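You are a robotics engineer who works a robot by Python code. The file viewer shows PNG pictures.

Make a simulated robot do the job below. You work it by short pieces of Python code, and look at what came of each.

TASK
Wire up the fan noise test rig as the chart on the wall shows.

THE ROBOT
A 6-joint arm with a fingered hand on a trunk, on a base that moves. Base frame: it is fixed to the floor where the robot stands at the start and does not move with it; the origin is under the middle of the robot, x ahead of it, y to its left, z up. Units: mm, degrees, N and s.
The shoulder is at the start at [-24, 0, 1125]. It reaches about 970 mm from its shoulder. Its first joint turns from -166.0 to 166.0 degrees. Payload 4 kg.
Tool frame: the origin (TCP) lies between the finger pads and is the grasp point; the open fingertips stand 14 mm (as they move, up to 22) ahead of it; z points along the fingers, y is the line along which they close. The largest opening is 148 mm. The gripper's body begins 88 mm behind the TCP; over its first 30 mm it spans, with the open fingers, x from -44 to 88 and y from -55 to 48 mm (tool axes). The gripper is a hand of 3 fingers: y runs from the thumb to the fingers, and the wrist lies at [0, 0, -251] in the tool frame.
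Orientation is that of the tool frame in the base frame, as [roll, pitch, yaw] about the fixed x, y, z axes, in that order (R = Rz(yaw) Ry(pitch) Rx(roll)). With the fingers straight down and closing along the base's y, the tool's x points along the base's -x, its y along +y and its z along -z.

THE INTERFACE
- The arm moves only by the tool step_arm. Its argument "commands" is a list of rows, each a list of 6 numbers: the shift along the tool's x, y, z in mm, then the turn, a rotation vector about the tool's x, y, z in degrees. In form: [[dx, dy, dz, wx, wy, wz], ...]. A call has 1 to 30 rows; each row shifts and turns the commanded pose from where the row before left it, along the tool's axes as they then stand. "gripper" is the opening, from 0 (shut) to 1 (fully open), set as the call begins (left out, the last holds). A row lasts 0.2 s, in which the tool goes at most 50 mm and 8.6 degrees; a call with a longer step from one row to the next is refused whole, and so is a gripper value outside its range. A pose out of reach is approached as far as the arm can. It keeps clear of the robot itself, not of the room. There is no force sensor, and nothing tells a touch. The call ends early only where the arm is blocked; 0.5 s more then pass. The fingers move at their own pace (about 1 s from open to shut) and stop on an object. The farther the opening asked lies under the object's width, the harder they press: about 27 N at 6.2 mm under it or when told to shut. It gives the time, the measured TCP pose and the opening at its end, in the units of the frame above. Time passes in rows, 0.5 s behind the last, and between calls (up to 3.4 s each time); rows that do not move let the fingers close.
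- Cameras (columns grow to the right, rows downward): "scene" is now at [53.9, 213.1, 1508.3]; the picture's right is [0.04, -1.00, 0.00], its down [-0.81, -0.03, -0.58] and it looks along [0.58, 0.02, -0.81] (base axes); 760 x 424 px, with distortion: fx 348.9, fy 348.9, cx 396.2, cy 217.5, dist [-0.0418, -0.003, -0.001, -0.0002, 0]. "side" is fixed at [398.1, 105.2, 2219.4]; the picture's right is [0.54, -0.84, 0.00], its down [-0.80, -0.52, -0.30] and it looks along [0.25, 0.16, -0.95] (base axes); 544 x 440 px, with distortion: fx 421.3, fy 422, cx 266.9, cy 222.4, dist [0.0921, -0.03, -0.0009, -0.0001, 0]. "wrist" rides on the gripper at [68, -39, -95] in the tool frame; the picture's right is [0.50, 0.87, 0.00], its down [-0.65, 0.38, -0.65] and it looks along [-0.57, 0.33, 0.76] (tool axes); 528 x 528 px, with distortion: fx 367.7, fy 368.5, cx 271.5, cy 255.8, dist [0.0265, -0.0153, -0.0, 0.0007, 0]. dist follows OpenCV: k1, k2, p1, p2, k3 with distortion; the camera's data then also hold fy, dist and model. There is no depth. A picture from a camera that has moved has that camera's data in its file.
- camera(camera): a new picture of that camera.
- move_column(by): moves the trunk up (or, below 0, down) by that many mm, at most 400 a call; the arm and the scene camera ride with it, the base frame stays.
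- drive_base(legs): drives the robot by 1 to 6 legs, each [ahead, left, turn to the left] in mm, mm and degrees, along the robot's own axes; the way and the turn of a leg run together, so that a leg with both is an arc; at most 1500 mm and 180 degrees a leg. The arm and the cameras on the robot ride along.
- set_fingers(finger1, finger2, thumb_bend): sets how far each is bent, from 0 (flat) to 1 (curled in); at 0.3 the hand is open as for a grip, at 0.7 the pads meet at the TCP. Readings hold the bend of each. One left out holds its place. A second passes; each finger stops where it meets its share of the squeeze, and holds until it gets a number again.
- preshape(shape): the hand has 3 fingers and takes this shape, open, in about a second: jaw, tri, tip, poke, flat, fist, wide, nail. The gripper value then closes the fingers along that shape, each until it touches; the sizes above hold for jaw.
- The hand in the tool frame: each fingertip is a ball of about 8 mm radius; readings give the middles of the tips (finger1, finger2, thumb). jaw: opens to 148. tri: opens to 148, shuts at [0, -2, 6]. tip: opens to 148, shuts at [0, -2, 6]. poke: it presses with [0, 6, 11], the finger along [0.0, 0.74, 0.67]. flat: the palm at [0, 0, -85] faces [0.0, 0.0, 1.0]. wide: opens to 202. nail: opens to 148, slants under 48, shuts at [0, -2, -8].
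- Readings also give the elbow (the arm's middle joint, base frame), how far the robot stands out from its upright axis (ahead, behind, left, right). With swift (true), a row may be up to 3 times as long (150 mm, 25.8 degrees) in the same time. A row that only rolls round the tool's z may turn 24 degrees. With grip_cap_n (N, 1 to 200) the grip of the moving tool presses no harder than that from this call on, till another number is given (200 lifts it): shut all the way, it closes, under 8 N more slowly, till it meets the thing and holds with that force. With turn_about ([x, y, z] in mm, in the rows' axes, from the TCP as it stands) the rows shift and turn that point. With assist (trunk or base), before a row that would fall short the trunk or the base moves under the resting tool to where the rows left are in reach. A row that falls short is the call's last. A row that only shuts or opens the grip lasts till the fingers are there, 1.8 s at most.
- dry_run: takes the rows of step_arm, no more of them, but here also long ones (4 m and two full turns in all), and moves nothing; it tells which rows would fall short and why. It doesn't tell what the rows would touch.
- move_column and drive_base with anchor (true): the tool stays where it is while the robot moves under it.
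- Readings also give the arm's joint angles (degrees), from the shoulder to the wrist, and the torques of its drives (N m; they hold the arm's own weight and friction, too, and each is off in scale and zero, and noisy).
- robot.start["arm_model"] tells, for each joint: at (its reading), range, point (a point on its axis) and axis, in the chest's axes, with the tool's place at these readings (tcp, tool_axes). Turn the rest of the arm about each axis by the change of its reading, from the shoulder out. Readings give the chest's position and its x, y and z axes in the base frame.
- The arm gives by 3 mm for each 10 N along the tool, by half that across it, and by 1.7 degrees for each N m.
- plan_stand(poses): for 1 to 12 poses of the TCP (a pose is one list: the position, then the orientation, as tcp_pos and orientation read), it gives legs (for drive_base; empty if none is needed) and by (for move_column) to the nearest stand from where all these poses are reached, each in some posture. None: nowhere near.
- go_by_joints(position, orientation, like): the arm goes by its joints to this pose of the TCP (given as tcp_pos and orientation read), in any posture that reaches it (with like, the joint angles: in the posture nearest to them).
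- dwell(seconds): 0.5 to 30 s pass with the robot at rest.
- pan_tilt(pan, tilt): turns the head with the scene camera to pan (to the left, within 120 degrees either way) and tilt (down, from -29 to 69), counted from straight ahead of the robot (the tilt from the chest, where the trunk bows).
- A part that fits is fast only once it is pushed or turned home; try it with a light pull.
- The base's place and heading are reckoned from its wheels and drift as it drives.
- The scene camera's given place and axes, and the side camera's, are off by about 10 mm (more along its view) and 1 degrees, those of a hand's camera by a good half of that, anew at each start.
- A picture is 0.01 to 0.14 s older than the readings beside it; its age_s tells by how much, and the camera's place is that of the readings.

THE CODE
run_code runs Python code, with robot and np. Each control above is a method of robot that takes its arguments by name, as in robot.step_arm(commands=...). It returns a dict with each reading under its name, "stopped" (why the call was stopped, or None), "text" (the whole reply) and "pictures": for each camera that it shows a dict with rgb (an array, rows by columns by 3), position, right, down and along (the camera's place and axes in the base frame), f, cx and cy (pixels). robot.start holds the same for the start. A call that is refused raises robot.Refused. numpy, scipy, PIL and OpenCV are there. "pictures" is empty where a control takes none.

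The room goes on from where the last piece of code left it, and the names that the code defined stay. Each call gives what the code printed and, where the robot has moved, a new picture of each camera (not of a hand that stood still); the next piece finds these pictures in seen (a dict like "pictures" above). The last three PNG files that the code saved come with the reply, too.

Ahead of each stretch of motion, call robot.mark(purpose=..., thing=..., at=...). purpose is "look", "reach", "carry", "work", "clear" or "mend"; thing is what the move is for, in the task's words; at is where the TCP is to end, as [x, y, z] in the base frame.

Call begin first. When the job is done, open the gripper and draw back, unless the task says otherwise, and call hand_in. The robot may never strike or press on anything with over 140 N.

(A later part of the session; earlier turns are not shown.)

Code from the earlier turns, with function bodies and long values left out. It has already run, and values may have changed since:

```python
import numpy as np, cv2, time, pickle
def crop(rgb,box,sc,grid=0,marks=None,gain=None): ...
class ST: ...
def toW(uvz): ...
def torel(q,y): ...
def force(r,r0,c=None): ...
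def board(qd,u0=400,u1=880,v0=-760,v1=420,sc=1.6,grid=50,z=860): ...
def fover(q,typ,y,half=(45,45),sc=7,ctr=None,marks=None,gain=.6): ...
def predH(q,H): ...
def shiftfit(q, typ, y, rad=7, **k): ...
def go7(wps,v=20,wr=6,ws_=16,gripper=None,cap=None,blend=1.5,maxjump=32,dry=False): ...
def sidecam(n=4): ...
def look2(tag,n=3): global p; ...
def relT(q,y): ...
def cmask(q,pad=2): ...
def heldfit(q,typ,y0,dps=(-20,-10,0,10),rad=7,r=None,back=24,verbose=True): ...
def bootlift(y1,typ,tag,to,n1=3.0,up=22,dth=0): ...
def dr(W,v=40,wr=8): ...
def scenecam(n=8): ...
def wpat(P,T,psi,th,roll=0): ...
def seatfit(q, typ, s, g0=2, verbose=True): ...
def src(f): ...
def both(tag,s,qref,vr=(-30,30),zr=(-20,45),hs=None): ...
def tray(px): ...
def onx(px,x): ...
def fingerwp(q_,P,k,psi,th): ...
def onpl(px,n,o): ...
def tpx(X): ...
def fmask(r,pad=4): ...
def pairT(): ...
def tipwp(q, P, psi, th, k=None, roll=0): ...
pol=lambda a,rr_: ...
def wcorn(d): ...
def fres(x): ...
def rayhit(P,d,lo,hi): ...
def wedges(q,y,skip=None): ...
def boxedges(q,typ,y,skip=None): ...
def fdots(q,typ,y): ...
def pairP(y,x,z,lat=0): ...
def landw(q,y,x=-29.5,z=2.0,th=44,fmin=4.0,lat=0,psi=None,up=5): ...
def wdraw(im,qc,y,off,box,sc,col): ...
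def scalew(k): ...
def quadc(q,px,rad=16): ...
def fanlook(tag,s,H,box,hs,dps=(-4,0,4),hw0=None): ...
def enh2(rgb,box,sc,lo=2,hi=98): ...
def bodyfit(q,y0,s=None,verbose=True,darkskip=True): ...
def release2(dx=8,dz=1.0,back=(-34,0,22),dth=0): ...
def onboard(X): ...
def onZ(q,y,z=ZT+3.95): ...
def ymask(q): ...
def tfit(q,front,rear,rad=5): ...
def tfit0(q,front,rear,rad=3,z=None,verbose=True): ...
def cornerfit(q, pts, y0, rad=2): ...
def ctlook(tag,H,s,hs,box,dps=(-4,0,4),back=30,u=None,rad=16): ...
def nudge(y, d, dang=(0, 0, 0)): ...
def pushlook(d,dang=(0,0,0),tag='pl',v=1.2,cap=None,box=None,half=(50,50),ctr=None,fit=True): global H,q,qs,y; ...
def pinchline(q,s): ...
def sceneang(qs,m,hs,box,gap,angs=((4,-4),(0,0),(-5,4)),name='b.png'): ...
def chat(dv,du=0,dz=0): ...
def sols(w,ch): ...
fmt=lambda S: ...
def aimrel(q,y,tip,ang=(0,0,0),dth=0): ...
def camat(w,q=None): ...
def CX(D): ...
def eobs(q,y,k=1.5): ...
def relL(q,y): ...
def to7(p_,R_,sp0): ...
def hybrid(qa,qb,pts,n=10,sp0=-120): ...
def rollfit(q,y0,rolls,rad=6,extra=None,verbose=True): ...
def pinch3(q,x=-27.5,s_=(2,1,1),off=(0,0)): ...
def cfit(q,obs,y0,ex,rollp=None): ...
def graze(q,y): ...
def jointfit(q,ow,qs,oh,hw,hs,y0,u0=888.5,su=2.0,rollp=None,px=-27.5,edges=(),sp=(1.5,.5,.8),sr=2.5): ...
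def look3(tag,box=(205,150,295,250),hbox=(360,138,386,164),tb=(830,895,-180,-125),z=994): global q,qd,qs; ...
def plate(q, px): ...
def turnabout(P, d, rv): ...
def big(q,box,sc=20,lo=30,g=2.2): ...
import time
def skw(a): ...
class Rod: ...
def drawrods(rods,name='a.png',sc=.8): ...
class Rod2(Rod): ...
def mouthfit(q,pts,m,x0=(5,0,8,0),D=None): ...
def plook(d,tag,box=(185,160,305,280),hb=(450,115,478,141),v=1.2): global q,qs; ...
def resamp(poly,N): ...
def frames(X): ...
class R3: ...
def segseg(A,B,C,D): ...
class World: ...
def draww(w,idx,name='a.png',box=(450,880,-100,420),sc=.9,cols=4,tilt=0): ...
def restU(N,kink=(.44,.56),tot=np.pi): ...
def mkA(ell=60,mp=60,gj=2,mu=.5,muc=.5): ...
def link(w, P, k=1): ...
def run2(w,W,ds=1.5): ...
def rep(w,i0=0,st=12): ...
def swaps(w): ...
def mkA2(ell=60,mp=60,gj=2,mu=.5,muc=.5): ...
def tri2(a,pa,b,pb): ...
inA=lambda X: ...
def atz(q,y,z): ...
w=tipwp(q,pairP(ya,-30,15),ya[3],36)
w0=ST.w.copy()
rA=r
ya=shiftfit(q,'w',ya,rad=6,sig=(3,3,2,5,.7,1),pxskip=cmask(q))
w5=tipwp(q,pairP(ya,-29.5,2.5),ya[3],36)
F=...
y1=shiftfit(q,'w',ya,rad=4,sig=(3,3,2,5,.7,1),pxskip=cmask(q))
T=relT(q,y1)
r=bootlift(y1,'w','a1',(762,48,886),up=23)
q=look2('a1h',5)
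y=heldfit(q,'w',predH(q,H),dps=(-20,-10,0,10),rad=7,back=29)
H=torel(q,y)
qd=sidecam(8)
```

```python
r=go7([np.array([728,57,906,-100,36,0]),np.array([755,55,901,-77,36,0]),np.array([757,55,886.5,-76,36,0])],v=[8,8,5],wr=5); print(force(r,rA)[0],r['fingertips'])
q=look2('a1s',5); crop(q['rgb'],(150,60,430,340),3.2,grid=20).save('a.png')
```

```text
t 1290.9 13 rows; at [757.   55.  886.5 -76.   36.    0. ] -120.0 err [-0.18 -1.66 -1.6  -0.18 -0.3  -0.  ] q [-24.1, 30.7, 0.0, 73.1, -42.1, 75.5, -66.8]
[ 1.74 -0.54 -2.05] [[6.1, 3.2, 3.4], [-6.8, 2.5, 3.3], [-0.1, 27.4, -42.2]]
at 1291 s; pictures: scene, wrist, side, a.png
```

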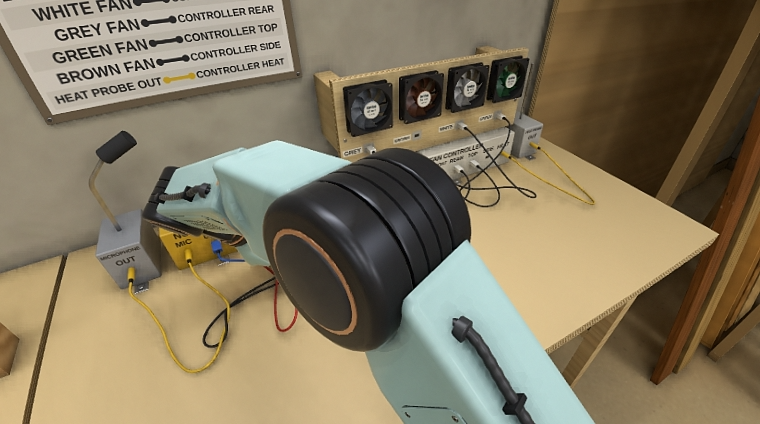

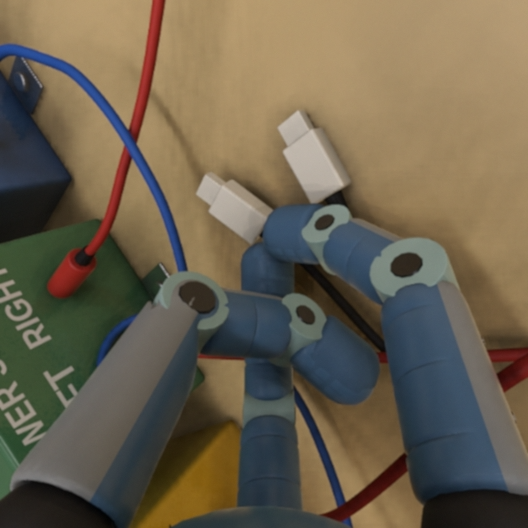

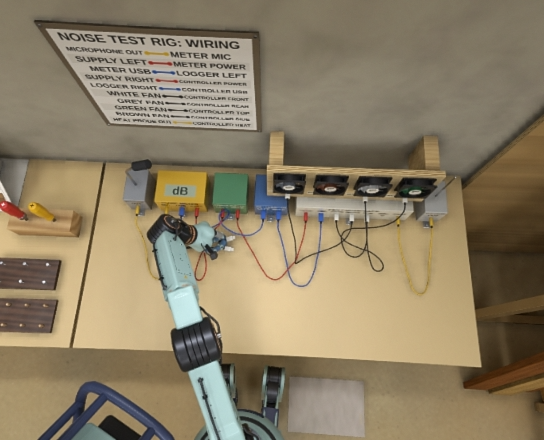

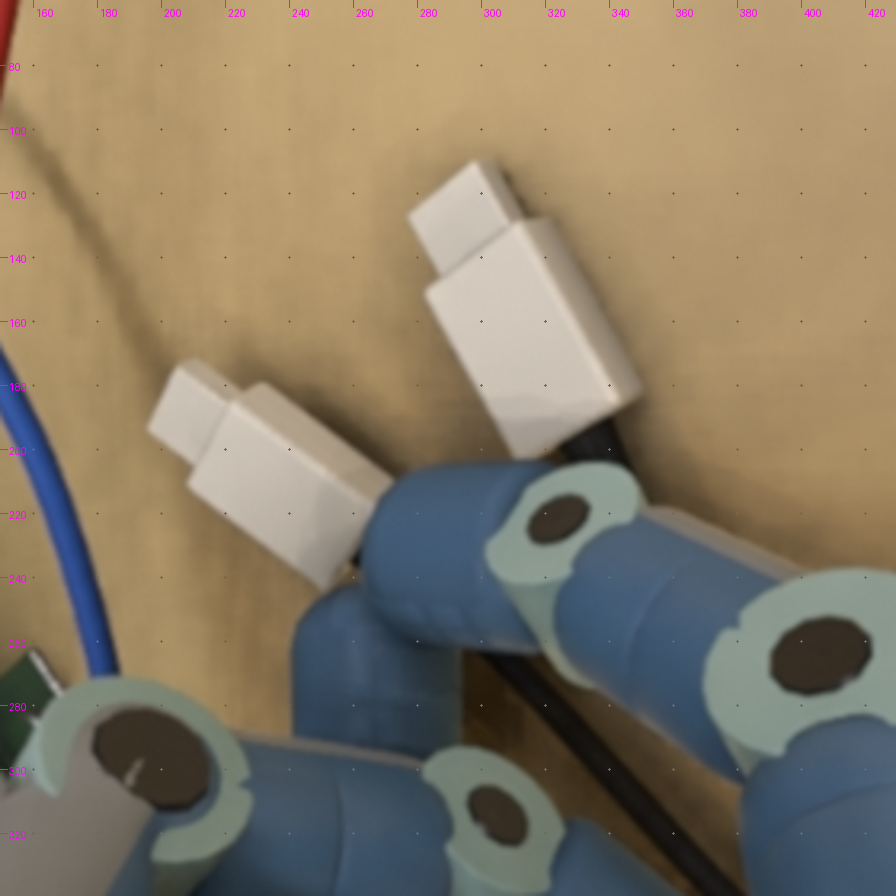

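```python
y2=cornerfit(q,{'FR':(310.5,129),'FL':(282.5,151.5),'RL':(311.5,204),'RR':(341.5,183.5)},np.array([729,13,859,-92,0,0.])); y2=shiftfit(q,'w',y2,rad=2,sig=(3,3,3,6,.7,1),pxskip=cmask(q))
ya=heldfit(q,'w',predH(q,H),dps=(-5,0,5),rad=7,back=29); y2=atz(q,y2,858.5); print(y2); relT(q,y2)
robot.mark(purpose="clear", thing=ST.thing, at=list(np.round(toW(ST.w[:3]+[0,2,17]),0)))
r=robot.set_fingers(finger1=.662,finger2=.662); ST.r=r; print(r['fingertips'],force(r,rA)[0])
q=look2('a1o',3)
w=tipwp(q,pairP(y2,-30,17),y2[3],45); print(w,[np.round(x).tolist() for x in sols(w,ST.ch)][:1])
w0=ST.w.copy(); r=go7([w0+[-1,1,18,0,0,0]],v=6)
robot.mark(purpose="reach", thing=ST.thing, at=list(np.round(toW(w[:3]-[0,0,14]),0)))
r=go7([np.r_[w[:2]*.8+w0[:2]*.2,w0[2]+17,w[3:]],w],v=[9,5],wr=5); rA=r
q=look2('a3l',5); y2=shiftfit(q,'w',y2,rad=6,sig=(3,3,2,5,.7,1),pxskip=cmask(q)); relT(q,y2)
fover(q,'w',y2,half=(80,80),sc=5.5,ctr=(250,215)).save('a.png')
```

```text
[733.3  20.4 850.7 -94.4  -3.7  -1.5] [ 0.  -0.3  0.   0.4 -0.1 -0.4  0.1  0.3 -0.1 -0.1 -0.1]
flat [730.81  21.33 856.2  -95.    -3.52   1.7 ] +- [0.15 0.11 0.36 0.32 0.65 0.54] n 90 med 0.08
flat [766.27  18.46 868.81 -74.48   9.78  -0.36] +- [0.47 0.23 0.58 0.9  1.49 0.58] n 82 med 0.09
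score 44.6 [[-29.3, -6.0, 3.4], [-28.3, 6.8, 3.8], [-70.8, 1.3, 33.8]] th_eff 26.2
[729.85  21.93 858.5  -95.    -3.52   1.7 ]
tips in plug frame [[-25.6, 20.8, 6.5], [-29.3, 33.2, 6.4], [-72.7, 12.4, 26.8]]
[[13.8, 8.5, 5.6], [-13.0, 6.8, 5.8], [0.1, 26.3, -42.9]] [ 2.03 -0.9  -1.68]
[734.54  61.11 897.59 -95.    45.     0.  ] [[-26.0, 39.0, 0.0, 60.0, -43.0, 96.0, -54.0]]
t 1293.7 5 rows; at [756.   56.  904.5 -76.   36.    0. ] -120.0 err [ 0.25 -0.11 -2.3  -0.18 -0.3  -0.  ] q [-24.4, 29.8, 0.0, 71.8, -41.7, 77.3, -68.1]
t 1295.6 7 rows; at [734.54  61.11 897.59 -95.    45.     0.  ] -120.0 err [-0.65 -0.78 -1.13  0.12  0.   -0.1 ] q [-26.4, 38.9, 0.0, 60.6, -43.3, 95.4, -53.7]
flat [729.17  18.79 860.53 -92.77  -2.59   2.26] +- [0.35 0.51 0.7  0.69 1.17 0.59] n 77 med 0.06
tips in plug frame [[-34.6, -8.8, 14.2], [-31.9, 19.0, 13.3], [-79.2, 7.0, 28.5]]
at 1296 s; pictures: scene, wrist, side, a.png
```

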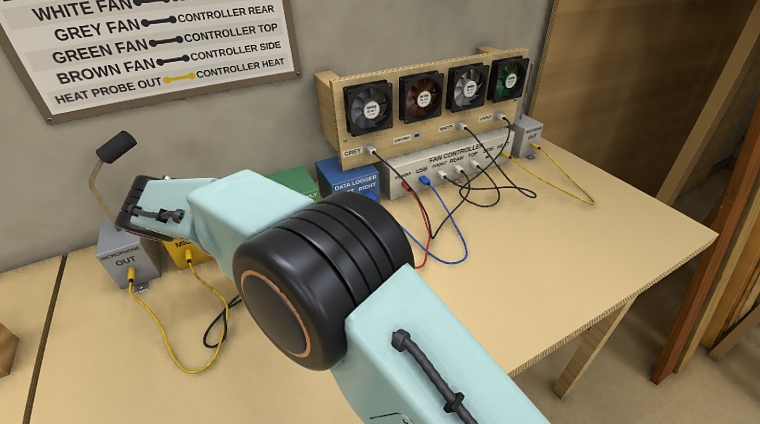

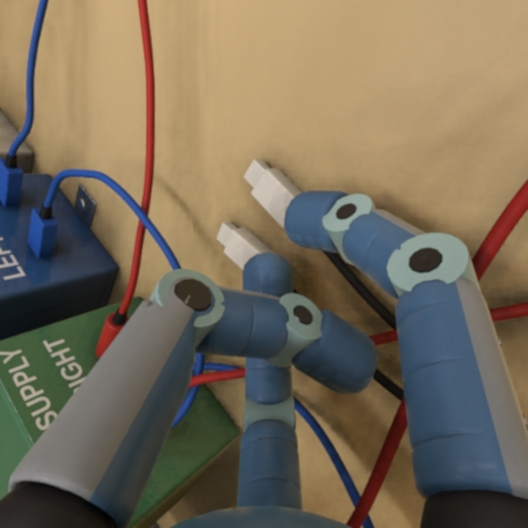

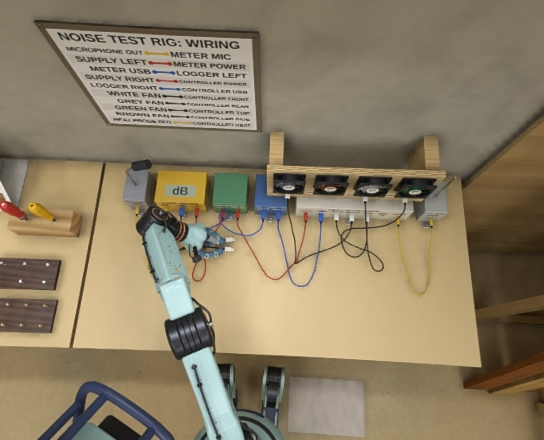

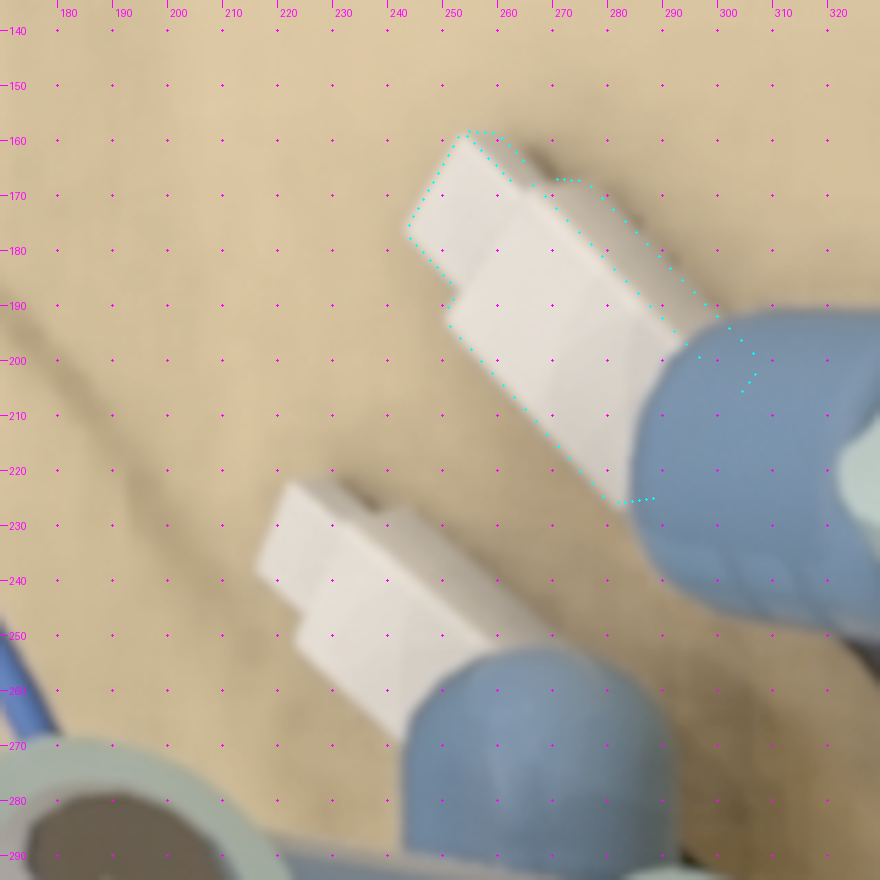

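```python
q,y1,rA=landw(q,y2,x=-29.3,z=2,th=46.5,fmin=4.5,up=2)
fover(q,'w',y1,half=(65,65),sc=7,ctr=(255,215)).save('a.png')
```

```text
t 1296.5 3 rows; at [729.45  58.59 888.9  -92.77  46.5    0.  ] -120.0 err [ 0.49 -1.46 -1.18 -0.11 -0.1  -0.  ] q [-26.8, 38.0, 0.0, 64.6, -45.0, 93.2, -52.5]
tips in plug frame [[-30.5, -12.9, 5.1], [-27.8, 14.8, 4.9], [-76.2, 2.8, 20.6]]
t 1297.4 3 rows; at [728.22  58.84 885.59 -90.82  46.5    0.  ] -120.0 err [-2.51 -1.86 -1.27 -0.16 -0.1  -0.  ] q [-27.2, 36.9, 0.0, 67.4, -45.8, 91.1, -52.5]
[ 0.19 -0.35 -0.49] [ 13.8   8.5   5.6 -14.    7.2   6.7]
t 1298.3 2 rows; at [728.22  58.84 884.29 -90.82  46.5    0.  ] -120.0 err [ 0.64 -1.65 -1.37 -0.16 -0.1  -0.  ] q [-27.2, 36.9, 0.0, 67.4, -45.8, 91.0, -52.5]
[ 0.13 -0.16 -1.52] [ 12.8   7.    6.1 -14.    7.2   6.7]
t 1299.2 2 rows; at [728.22  58.84 882.99 -90.82  46.5    0.  ] -120.0 err [ 1.33 -0.3   0.92 -0.16  0.   -0.1 ] q [-27.2, 37.2, 0.0, 67.0, -45.9, 91.2, -52.6]
[ 0.55  1.14 -6.07] [ 12.8   7.    6.1 -12.9   7.1   6. ]
flat [728.68  18.74 864.59 -90.29   0.15   0.37] +- [0.32 0.34 0.48 0.58 0.81 0.53] n 86 med 0.16
tips in plug frame [[-29.1, -13.2, 0.9], [-28.9, 12.5, 0.7], [-76.9, 0.5, 17.4]]
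at 1299 s; pictures: scene, wrist, side, a.png
```

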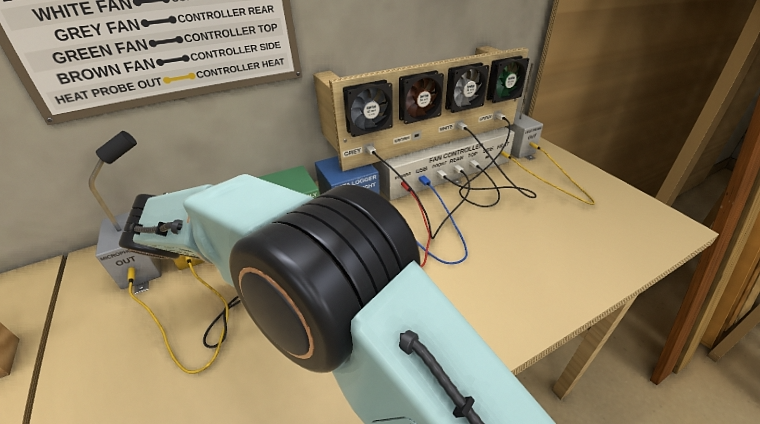

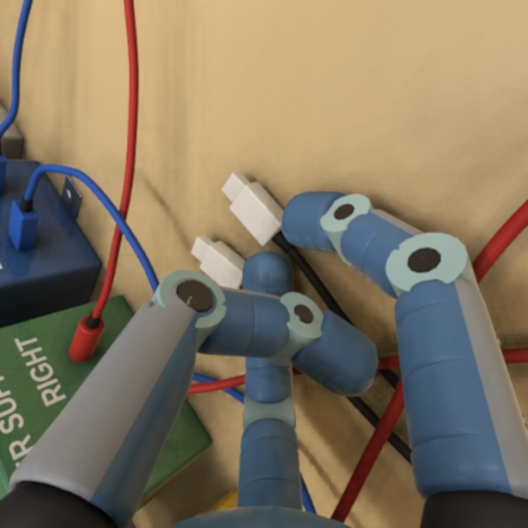

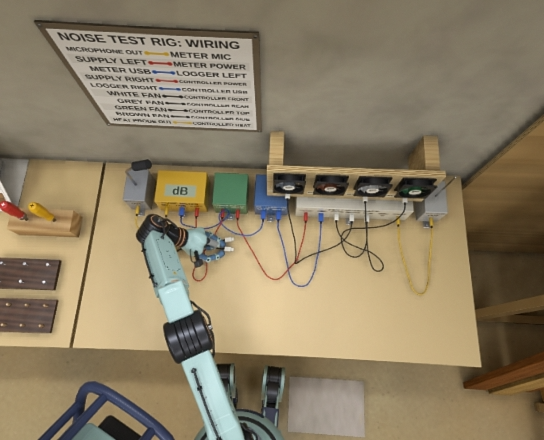

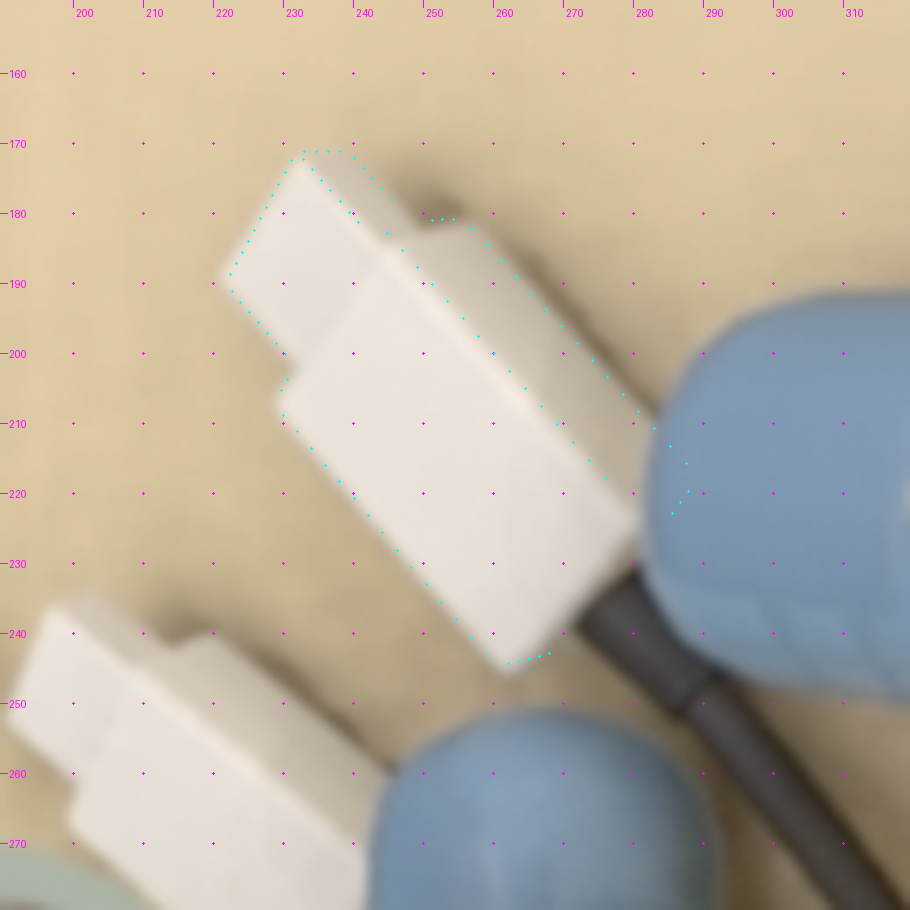

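```python
H=torel(q,y1)
r=bootlift(y1,'w','a3',(560,260,1175),up=22)
q=look2('a3h',5); y=heldfit(q,'w',predH(q,H),dps=(-20,-10,0,10),rad=7,back=29); H=torel(q,y)
fover(q,'w',y,half=(65,65),sc=7,ctr=(255,215)).save('a.png')
for p3 in [(560,200,1100),(560,260,1175),(570,290,1280),(590,320,1400),(580,280,1400),(600,250,1400)]:
    o=[]
    for th in (46,55,65):
        for ps in (-90,-75,-60,-45,-30,-15,0):
            S_=[x for x in sols(np.array(list(p3)+[ps,th,0.]),ST.ch) if x[5]>0]
            if S_: o.append((th,ps,np.round(S_[0][[0,1,3,4,5,6]]).astype(int).tolist())); break
    print(p3,o)
```

```text
[[6.2, 4.0, 3.1], [-8.2, 4.1, 3.0], [-0.2, 28.1, -40.1]]
t 1301.3 5 rows; at [728.22  58.84 885.99 -90.82  46.5    0.  ] -120.0 err [ 1.75 -1.5  -0.98 -0.06 -0.    0.1 ] q [-27.2, 36.9, 0.0, 67.2, -45.8, 91.2, -52.6]
[[6.2, 4.0, 3.1], [-8.2, 4.1, 3.0], [-0.1, 26.8, -39.1]]
t 1302.6 5 rows; at [728.22  58.84 890.99 -90.82  46.5    0.  ] -120.0 err [ 1.11 -0.64 -1.58 -0.16  0.    0.1 ] q [-27.3, 36.6, 0.0, 67.0, -45.8, 91.6, -53.0]
[[6.2, 4.0, 3.1], [-8.2, 4.1, 3.0], [-0.1, 26.8, -39.1]]
t 1304.0 5 rows; at [728.22  58.84 904.99 -90.82  46.5    0.  ] -120.0 err [-0.44 -0.89 -0.68 -0.06 -0.    0.1 ] q [-27.4, 35.7, 0.0, 66.1, -45.8, 92.9, -54.1]
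[[6.2, 4.0, 3.1], [-8.2, 4.1, 3.0], [-0.1, 26.8, -39.1]]
flat [728.38  17.71 888.29 -92.74   8.35  -2.74] +- [0.41 0.49 0.59 0.84 1.28 0.56] n 82 med 0.12
score 34.2 [[-29.6, -7.1, 4.5], [-30.2, 7.3, 5.3], [-73.8, -3.3, 23.8]] th_eff 38.1
(560, 200, 1100) [(46, -75, [-56, 16, 73, -47, 113, -56]), (55, -60, [-61, 12, 85, -58, 106, -60]), (65, -60, [-62, 15, 88, -65, 110, -57])]
(560, 260, 1175) [(46, -45, [-67, 12, 69, -57, 106, -79]), (55, -45, [-69, 13, 73, -64, 107, -76]), (65, -45, [-70, 14, 78, -73, 109, -73])]
(570, 290, 1280) [(46, -30, [-71, 17, 43, -63, 109, -106]), (55, -30, [-74, 14, 54, -70, 106, -100]), (65, -30, [-75, 12, 64, -79, 104, -95])]
(590, 320, 1400) [(65, -15, [-78, 26, 18, -81, 99, -132])]
(580, 280, 1400) [(55, 0, [-75, 9, 38, -63, 94, -136]), (65, -15, [-78, 12, 43, -80, 98, -122])]
(600, 250, 1400) [(55, -15, [-72, 23, 12, -71, 105, -141]), (65, -30, [-73, 28, 12, -88, 107, -132])]
at 1304 s; pictures: scene, wrist, side, a.png
```

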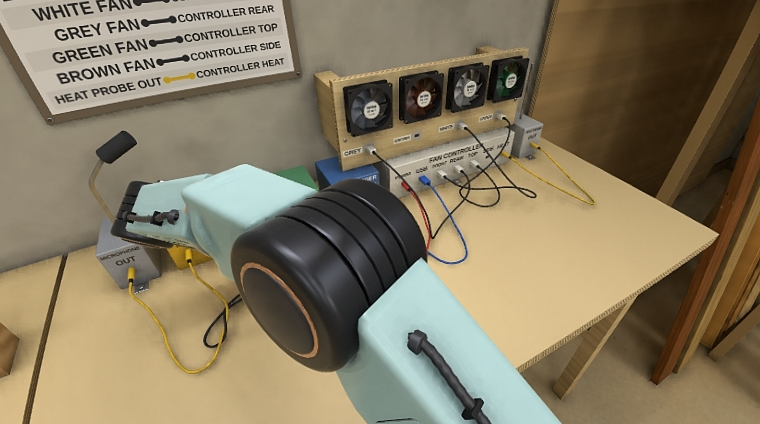

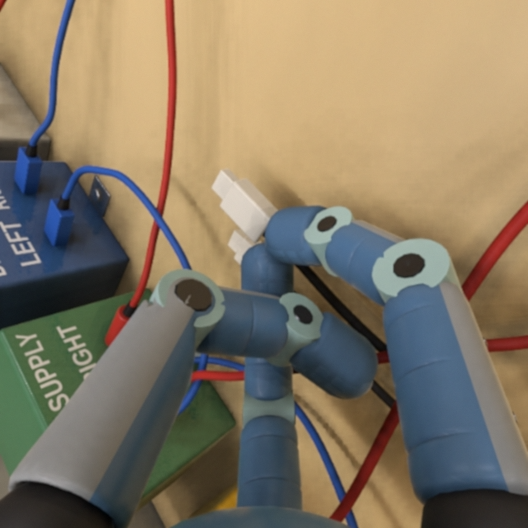

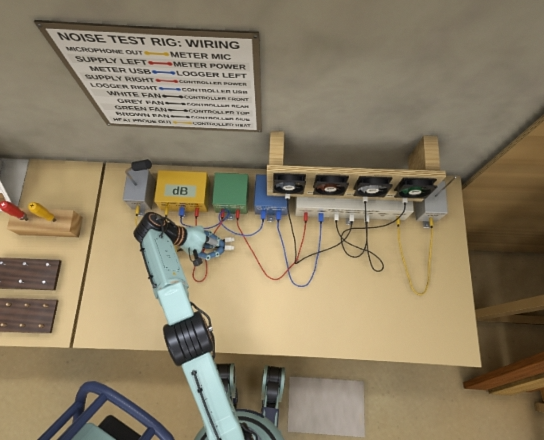

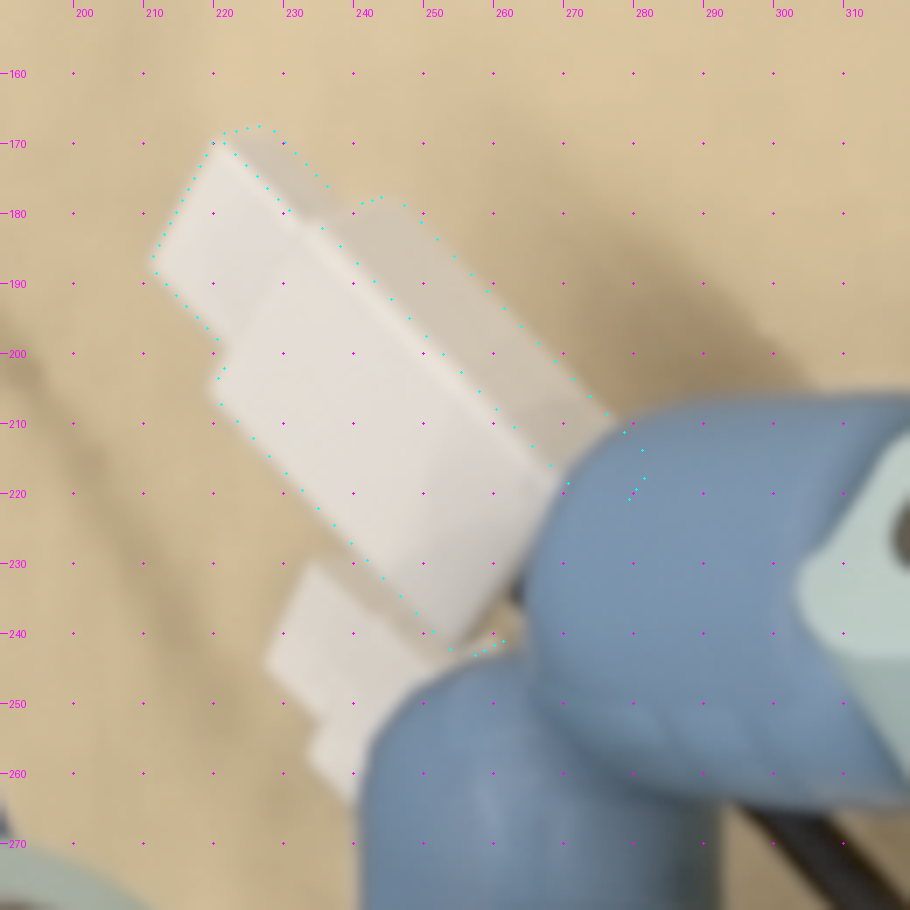

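```python
WA=[np.array([690,50,906,-100,48,0.]),np.array([630,28,912,-108,49,0.]),np.array([560,34,925,-112,50,0])]
WB=[np.array([522,120,985,-100,50,0.]),np.array([550,205,1100,-62,55,0]),np.array([560,260,1175,-42,60,0])]
WC=[np.array([570,285,1280,-26,64,0.]),np.array([578,285,1400,-10,68,0])]
go7(WA+WB+WC,v=35,wr=8,dry=True); P=dr(WA+WB+WC)
robot.mark(purpose="carry", thing=ST.thing, at=list(np.round(toW(WC[-1][:3]),0)))
r=go7(WA,v=[10,13,12],wr=4); print(r['fingertips'])
q=look2('ex1',4); y=heldfit(q,'w',predH(q,H),dps=(-10,0,10),rad=7,back=29); H=torel(q,y)
qd=sidecam(10); board(qd,520,880,-60,380,3.6,25,z=862).save('b.png'); qs=scenecam(8); crop(qs['rgb'],(120,220,350,390),6,grid=20,gain=1.0).save('c.png')
```

```text
dry 24 0.0 6.7 [[-27, 35, 68, -45, 95, -51], [-27, 26, 85, -38, 98, -36], [-36, 18, 94, -35, 101, -30], [-49, 15, 91, -40, 108, -35], [-59, 14, 86, -53, 110, -52], [-68, 12, 80, -66, 107, -71], [-74, 9, 72, -75, 103, -89], [-78, 7, 61, -80, 96, -108]] [ -79.    7.    0.   53.  -80.   92. -119.]
22 [0.  7.5] q1 min -79.0 would fall short: row 17, 18, 19, 20, 21, 22 (row 17: the arm would meet the robot's body; short by 8.0 mm and 1.0 degrees; the last pose is in reach with the trunk moved by 150.0 mm; with assist the robot looks for a place from which the rows are in reach)

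t 1307.7 16 rows; at [ 560.   34.  925. -112.   50.    0.] -120.0 err [-0.21 -0.24  0.82  0.12  0.2  -0.1 ] q [-29.7, 19.5, 0.0, 94.3, -34.9, 98.4, -29.5]
[[6.2, 4.0, 3.1], [-8.2, 4.1, 3.0], [-0.1, 26.8, -39.1]]
flat [ 543.28   -3.96  913.07 -114.77   13.54   -3.5 ] +- [0.21 0.66 0.57 0.9  1.32 0.58] n 80 med 0.06
score 34.4 [[-28.7, -7.8, 4.1], [-29.5, 6.5, 5.2], [-72.4, -5.1, 24.6]] th_eff 36.5
at 1308 s; pictures: scene, wrist, side, b.png, c.png
```

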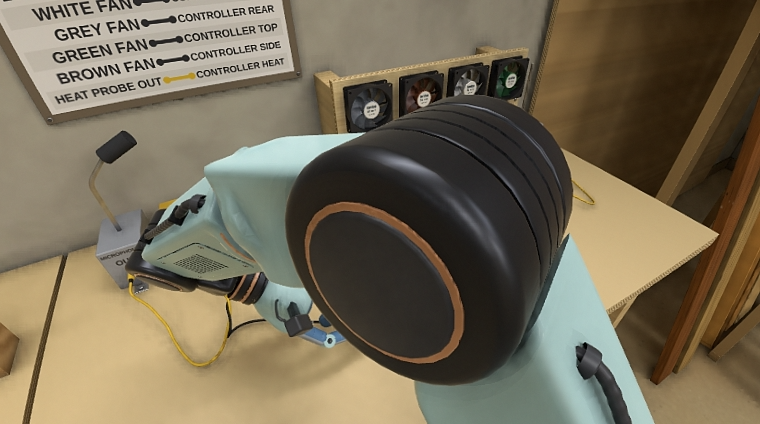

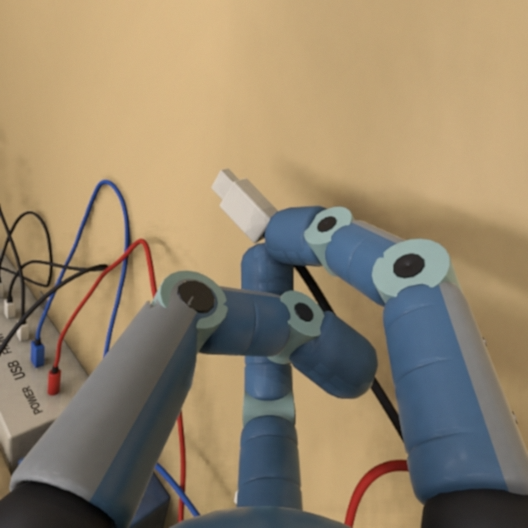

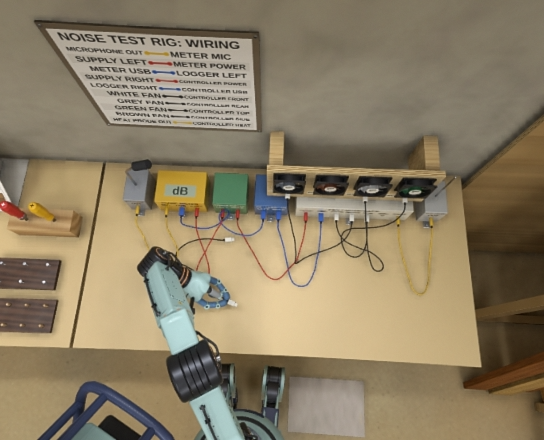

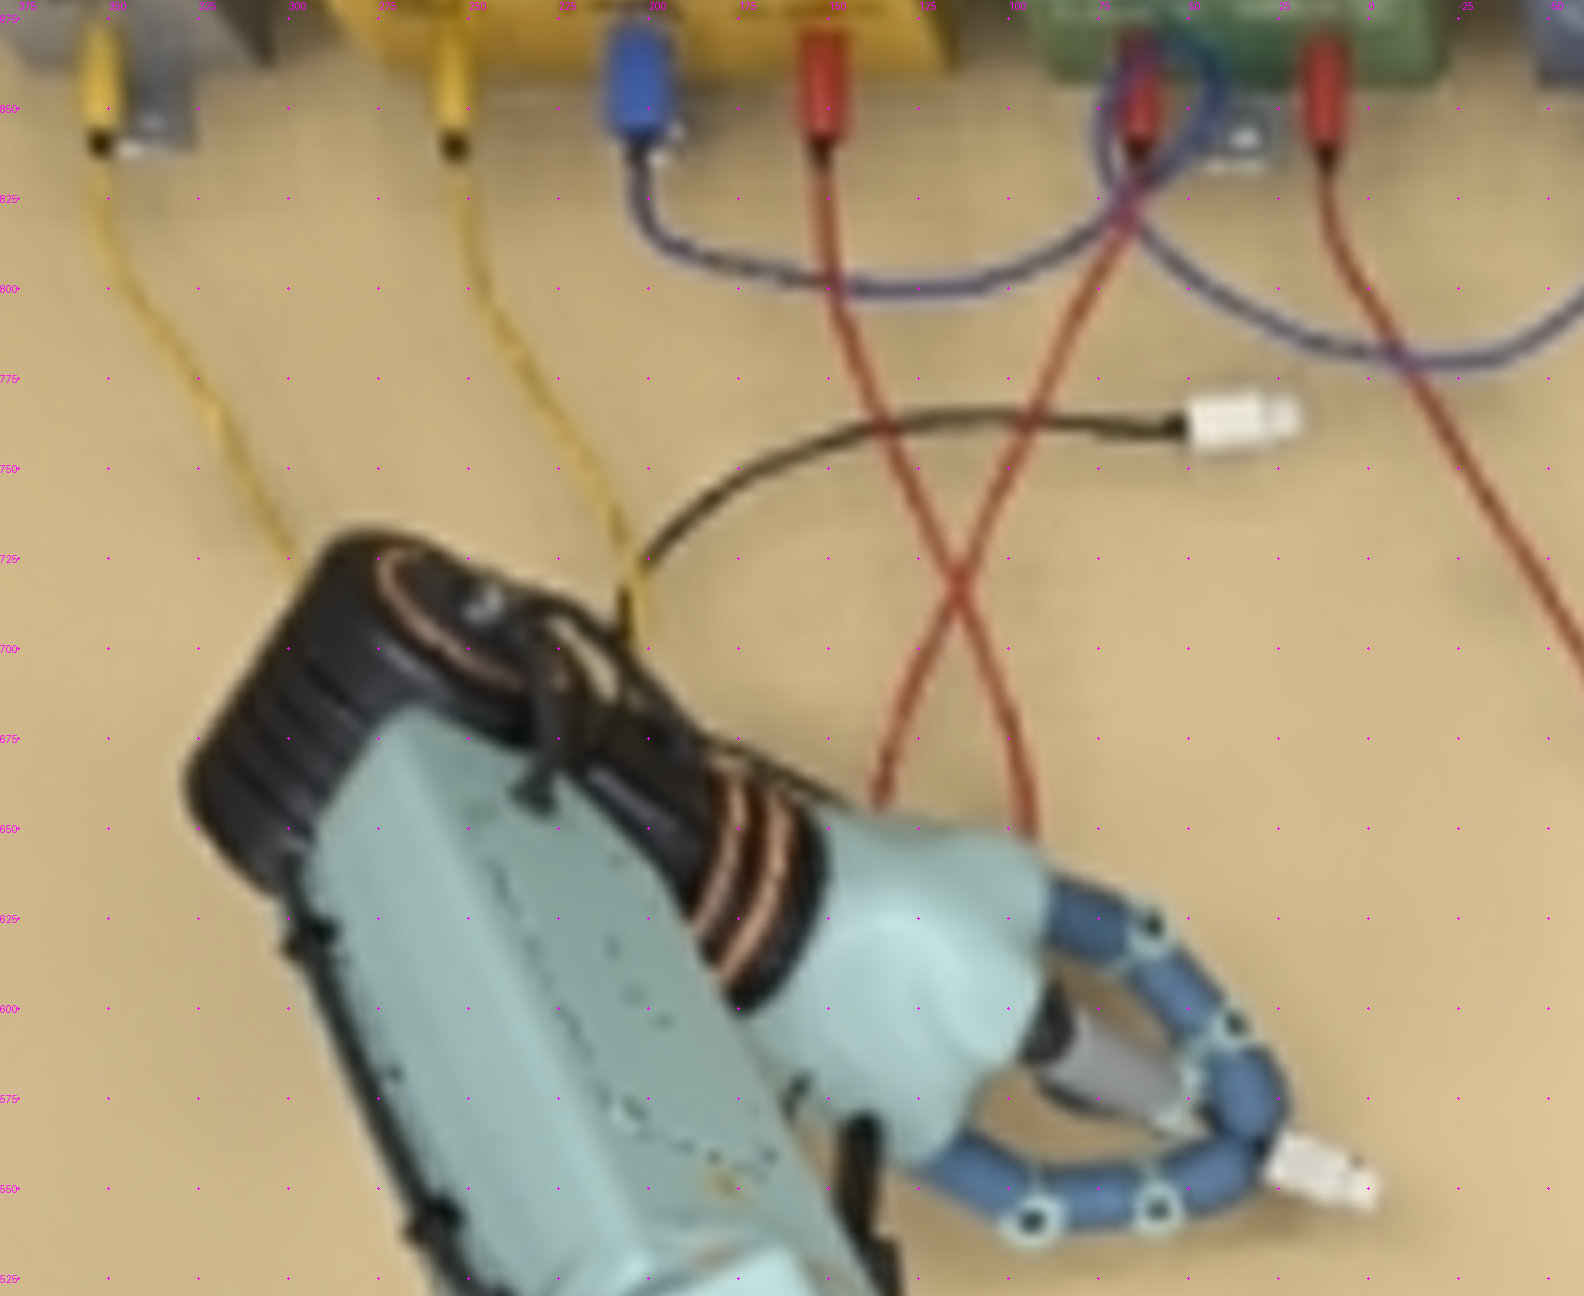

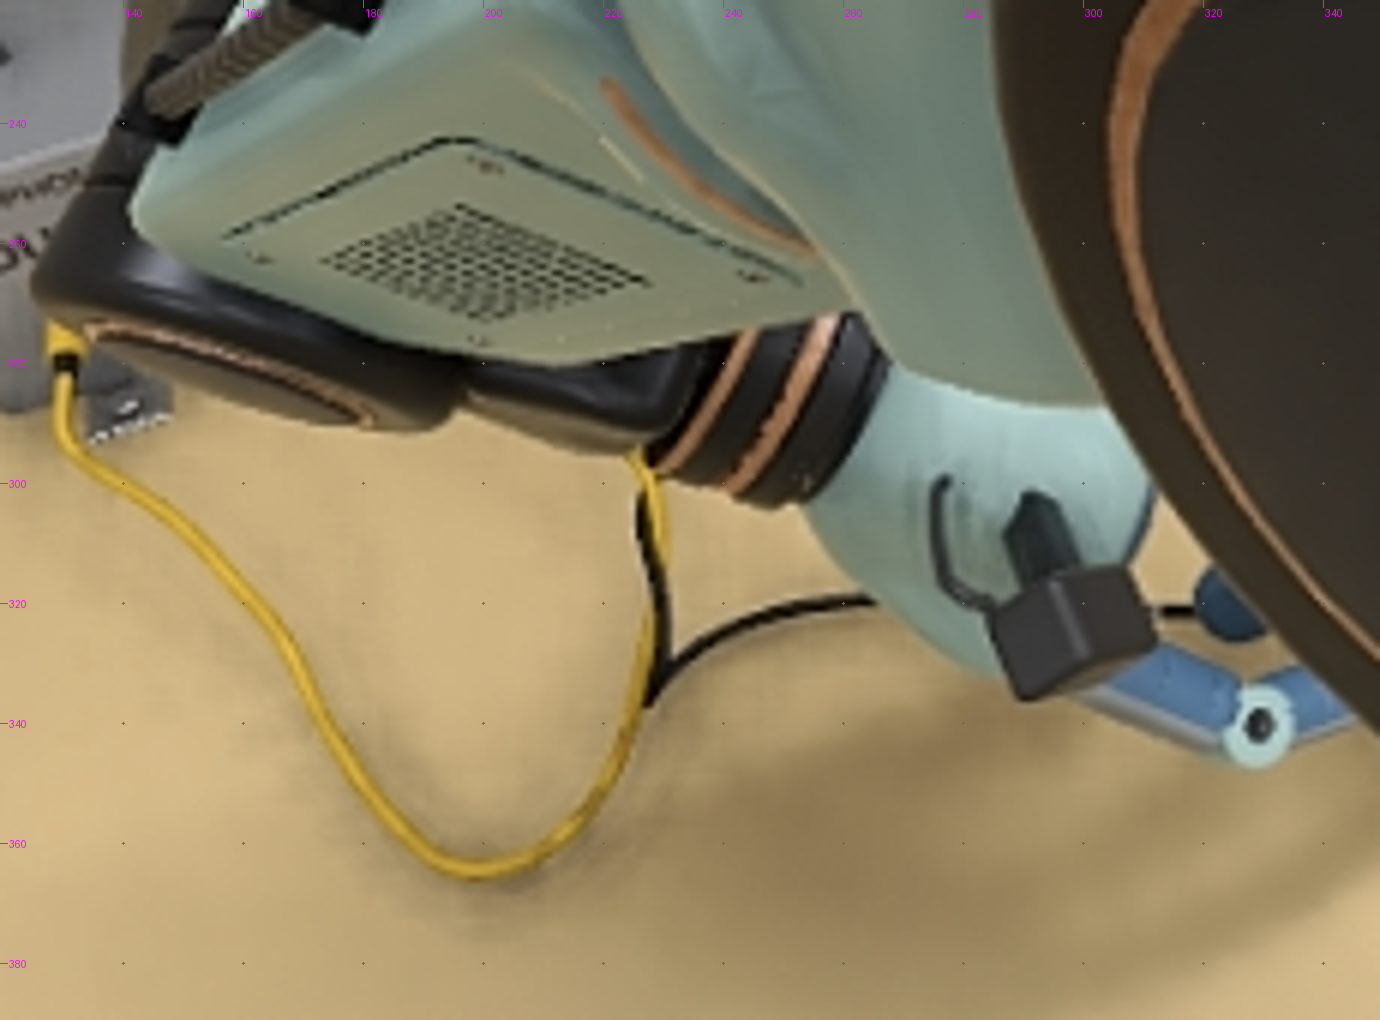

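```python
cands={
'a':[(535,120,985,-98,50),(585,195,1100,-62,55),(610,230,1180,-42,60),(635,235,1290,-22,65),(650,225,1400,-2,70)],
'b':[(535,120,985,-98,50),(590,210,1100,-58,55),(625,260,1180,-30,60),(655,280,1290,-5,65),(670,280,1400,15,70)],
'c':[(535,120,985,-98,50),(575,180,1100,-64,55),(590,200,1180,-50,60),(605,200,1290,-32,65),(615,190,1400,-16,70)],
'd':[(535,120,985,-98,50),(590,220,1100,-52,55),(620,290,1180,-15,60),(640,330,1290,15,65),(650,340,1400,30,70)]}
for k,L in cands.items():
    W=[np.array(list(x)+[0.]) for x in L]; print(k); go7(W,v=60,wr=12,dry=True); P=dr(W)
```

```text
a
dry 12 0.0 11.8 [[-34, 18, 94, -35, 100, -30], [-41, 17, 92, -37, 104, -32], [-47, 16, 89, -41, 107, -38], [-52, 16, 86, -48, 108, -47], [-55, 15, 83, -55, 108, -56], [-59, 14, 80, -61, 106, -66], [-62, 12, 78, -67, 102, -75], [-64, 9, 76, -72, 97, -85], [-65, 5, 74, -75, 91, -96], [-65, 1, 70, -76, 84, -107], [-64, -2, 66, -72, 75, -118], [-62, -3, 63, -69, 71, -126]] [ -62.   -3.    0.   63.  -69.   71. -126.]
17 [0.  8.3] q1 min -65.0 would fall short: row 15, 16, 17 (row 15: the arm would meet the robot's body; short by 25.0 mm and 5.0 degrees; the last pose is in reach with the trunk moved by 50.0 mm; with assist the robot looks for a place from which the rows are in reach)

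b
dry 13 0.0 15.5 [[-34, 18, 94, -35, 100, -30], [-41, 17, 92, -37, 104, -32], [-48, 17, 89, -41, 107, -38], [-52, 16, 85, -48, 108, -47], [-56, 16, 83, -55, 107, -56], [-59, 15, 81, -61, 104, -65], [-62, 13, 80, -66, 99, -74], [-64, 10, 80, -70, 93, -82], [-64, 7, 79, -73, 85, -92], [-64, 3, 76, -73, 76, -103], [-62, 0, 72, -69, 67, -116], [-59, -2, 65, -60, 59, -131], [-57, -2, 60, -52, 56, -141]] [ -57.   -2.    0.   60.  -52.   56. -141.]
19 [ 0. 11.] q1 min -64.0 every row is in reach

c
dry 11 0.0 10.8 [[-34, 18, 94, -35, 100, -30], [-42, 17, 92, -37, 104, -32], [-48, 16, 89, -42, 107, -39], [-52, 15, 86, -49, 108, -48], [-56, 13, 84, -56, 108, -58], [-60, 11, 81, -63, 107, -68], [-63, 8, 78, -70, 105, -79], [-65, 4, 76, -75, 101, -90], [-67, 1, 72, -78, 96, -100], [-68, -2, 67, -80, 90, -111], [-68, -3, 63, -79, 87, -117]] [ -68.   -3.    0.   63.  -79.   87. -117.]
16 [0.  7.2] q1 min -68.0 would fall short: row 13, 14, 15, 16 (row 13: the arm would meet the robot's body; short by 4.0 mm and 1.0 degrees; the last pose is in reach with the trunk moved by 100.0 mm; with assist the robot looks for a place from which the rows are in reach)

d
dry 15 0.0 16.7 [[-34, 18, 94, -35, 100, -30], [-41, 17, 92, -37, 104, -32], [-47, 16, 89, -41, 107, -37], [-52, 16, 87, -47, 107, -45], [-56, 15, 85, -53, 105, -54], [-59, 14, 84, -59, 103, -62], [-62, 12, 84, -64, 98, -70], [-64, 9, 85, -68, 92, -77], [-65, 7, 86, -71, 85, -84], [-66, 4, 86, -72, 77, -92], [-65, 0, 85, -71, 68, -102], [-64, -2, 82, -67, 58, -114], [-61, -3, 75, -58, 51, -129], [-59, -2, 65, -45, 48, -146], [-57, -1, 59, -37, 49, -156]] [ -57.   -1.    0.   59.  -37.   49. -156.]
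21 [ 0. 12.] q1 min -66.0 every row is in reach
at 1308 s; pictures: scene, wrist, side
```

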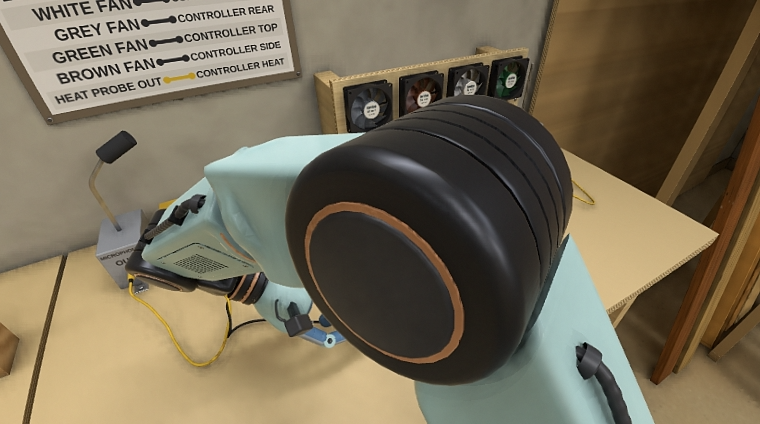

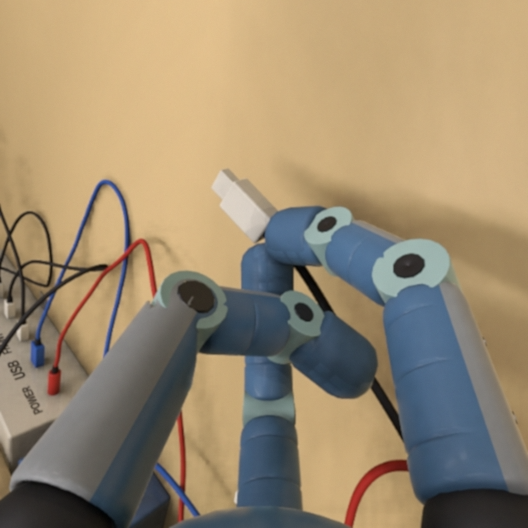

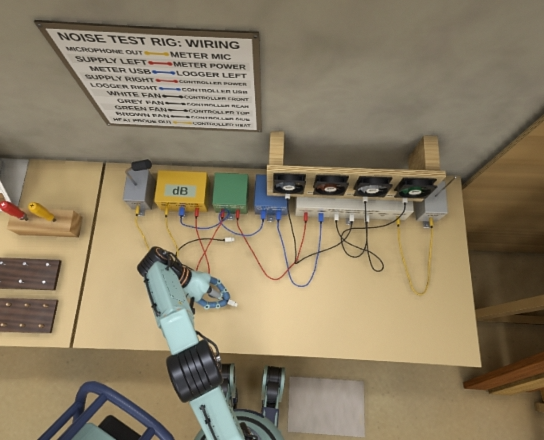

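```python
t0=time.time(); w7=swaps(mkA2()); n2=len(w7.hist)
w7.run([(730,45,24,-95),(630,20,35,-108),(560,26,50,-112),(535,112,110,-98),(590,202,225,-58),(625,255,305,-30),(655,280,415,-5),(670,280,530,15)],ds=1.7); rep(w7,n2); print(time.time()-t0)
n=len(w7.hist); draww(w7,list(np.linspace(n2+130,n-1,15).astype(int)),box=(500,860,-30,400),sc=.9,cols=5)
```

```text
600 [722, 227, 60, -12, 150] Y 111111111111111111111111111111111111110 R 000000000000000000000000000000111100000 [2, 2, 3, 3, 4, 3, 3, 2, 2, 3, 6, 3, 3, 3, 3, 2, 3, 2, 2, 2, 31, 5, 1, 1, 1, 1, 0, 1, 1, 2, 1, 1, 1, 1, 2, 2, 1, 4, 8]
35.35718107223511
at 1308 s; pictures: a.png
```

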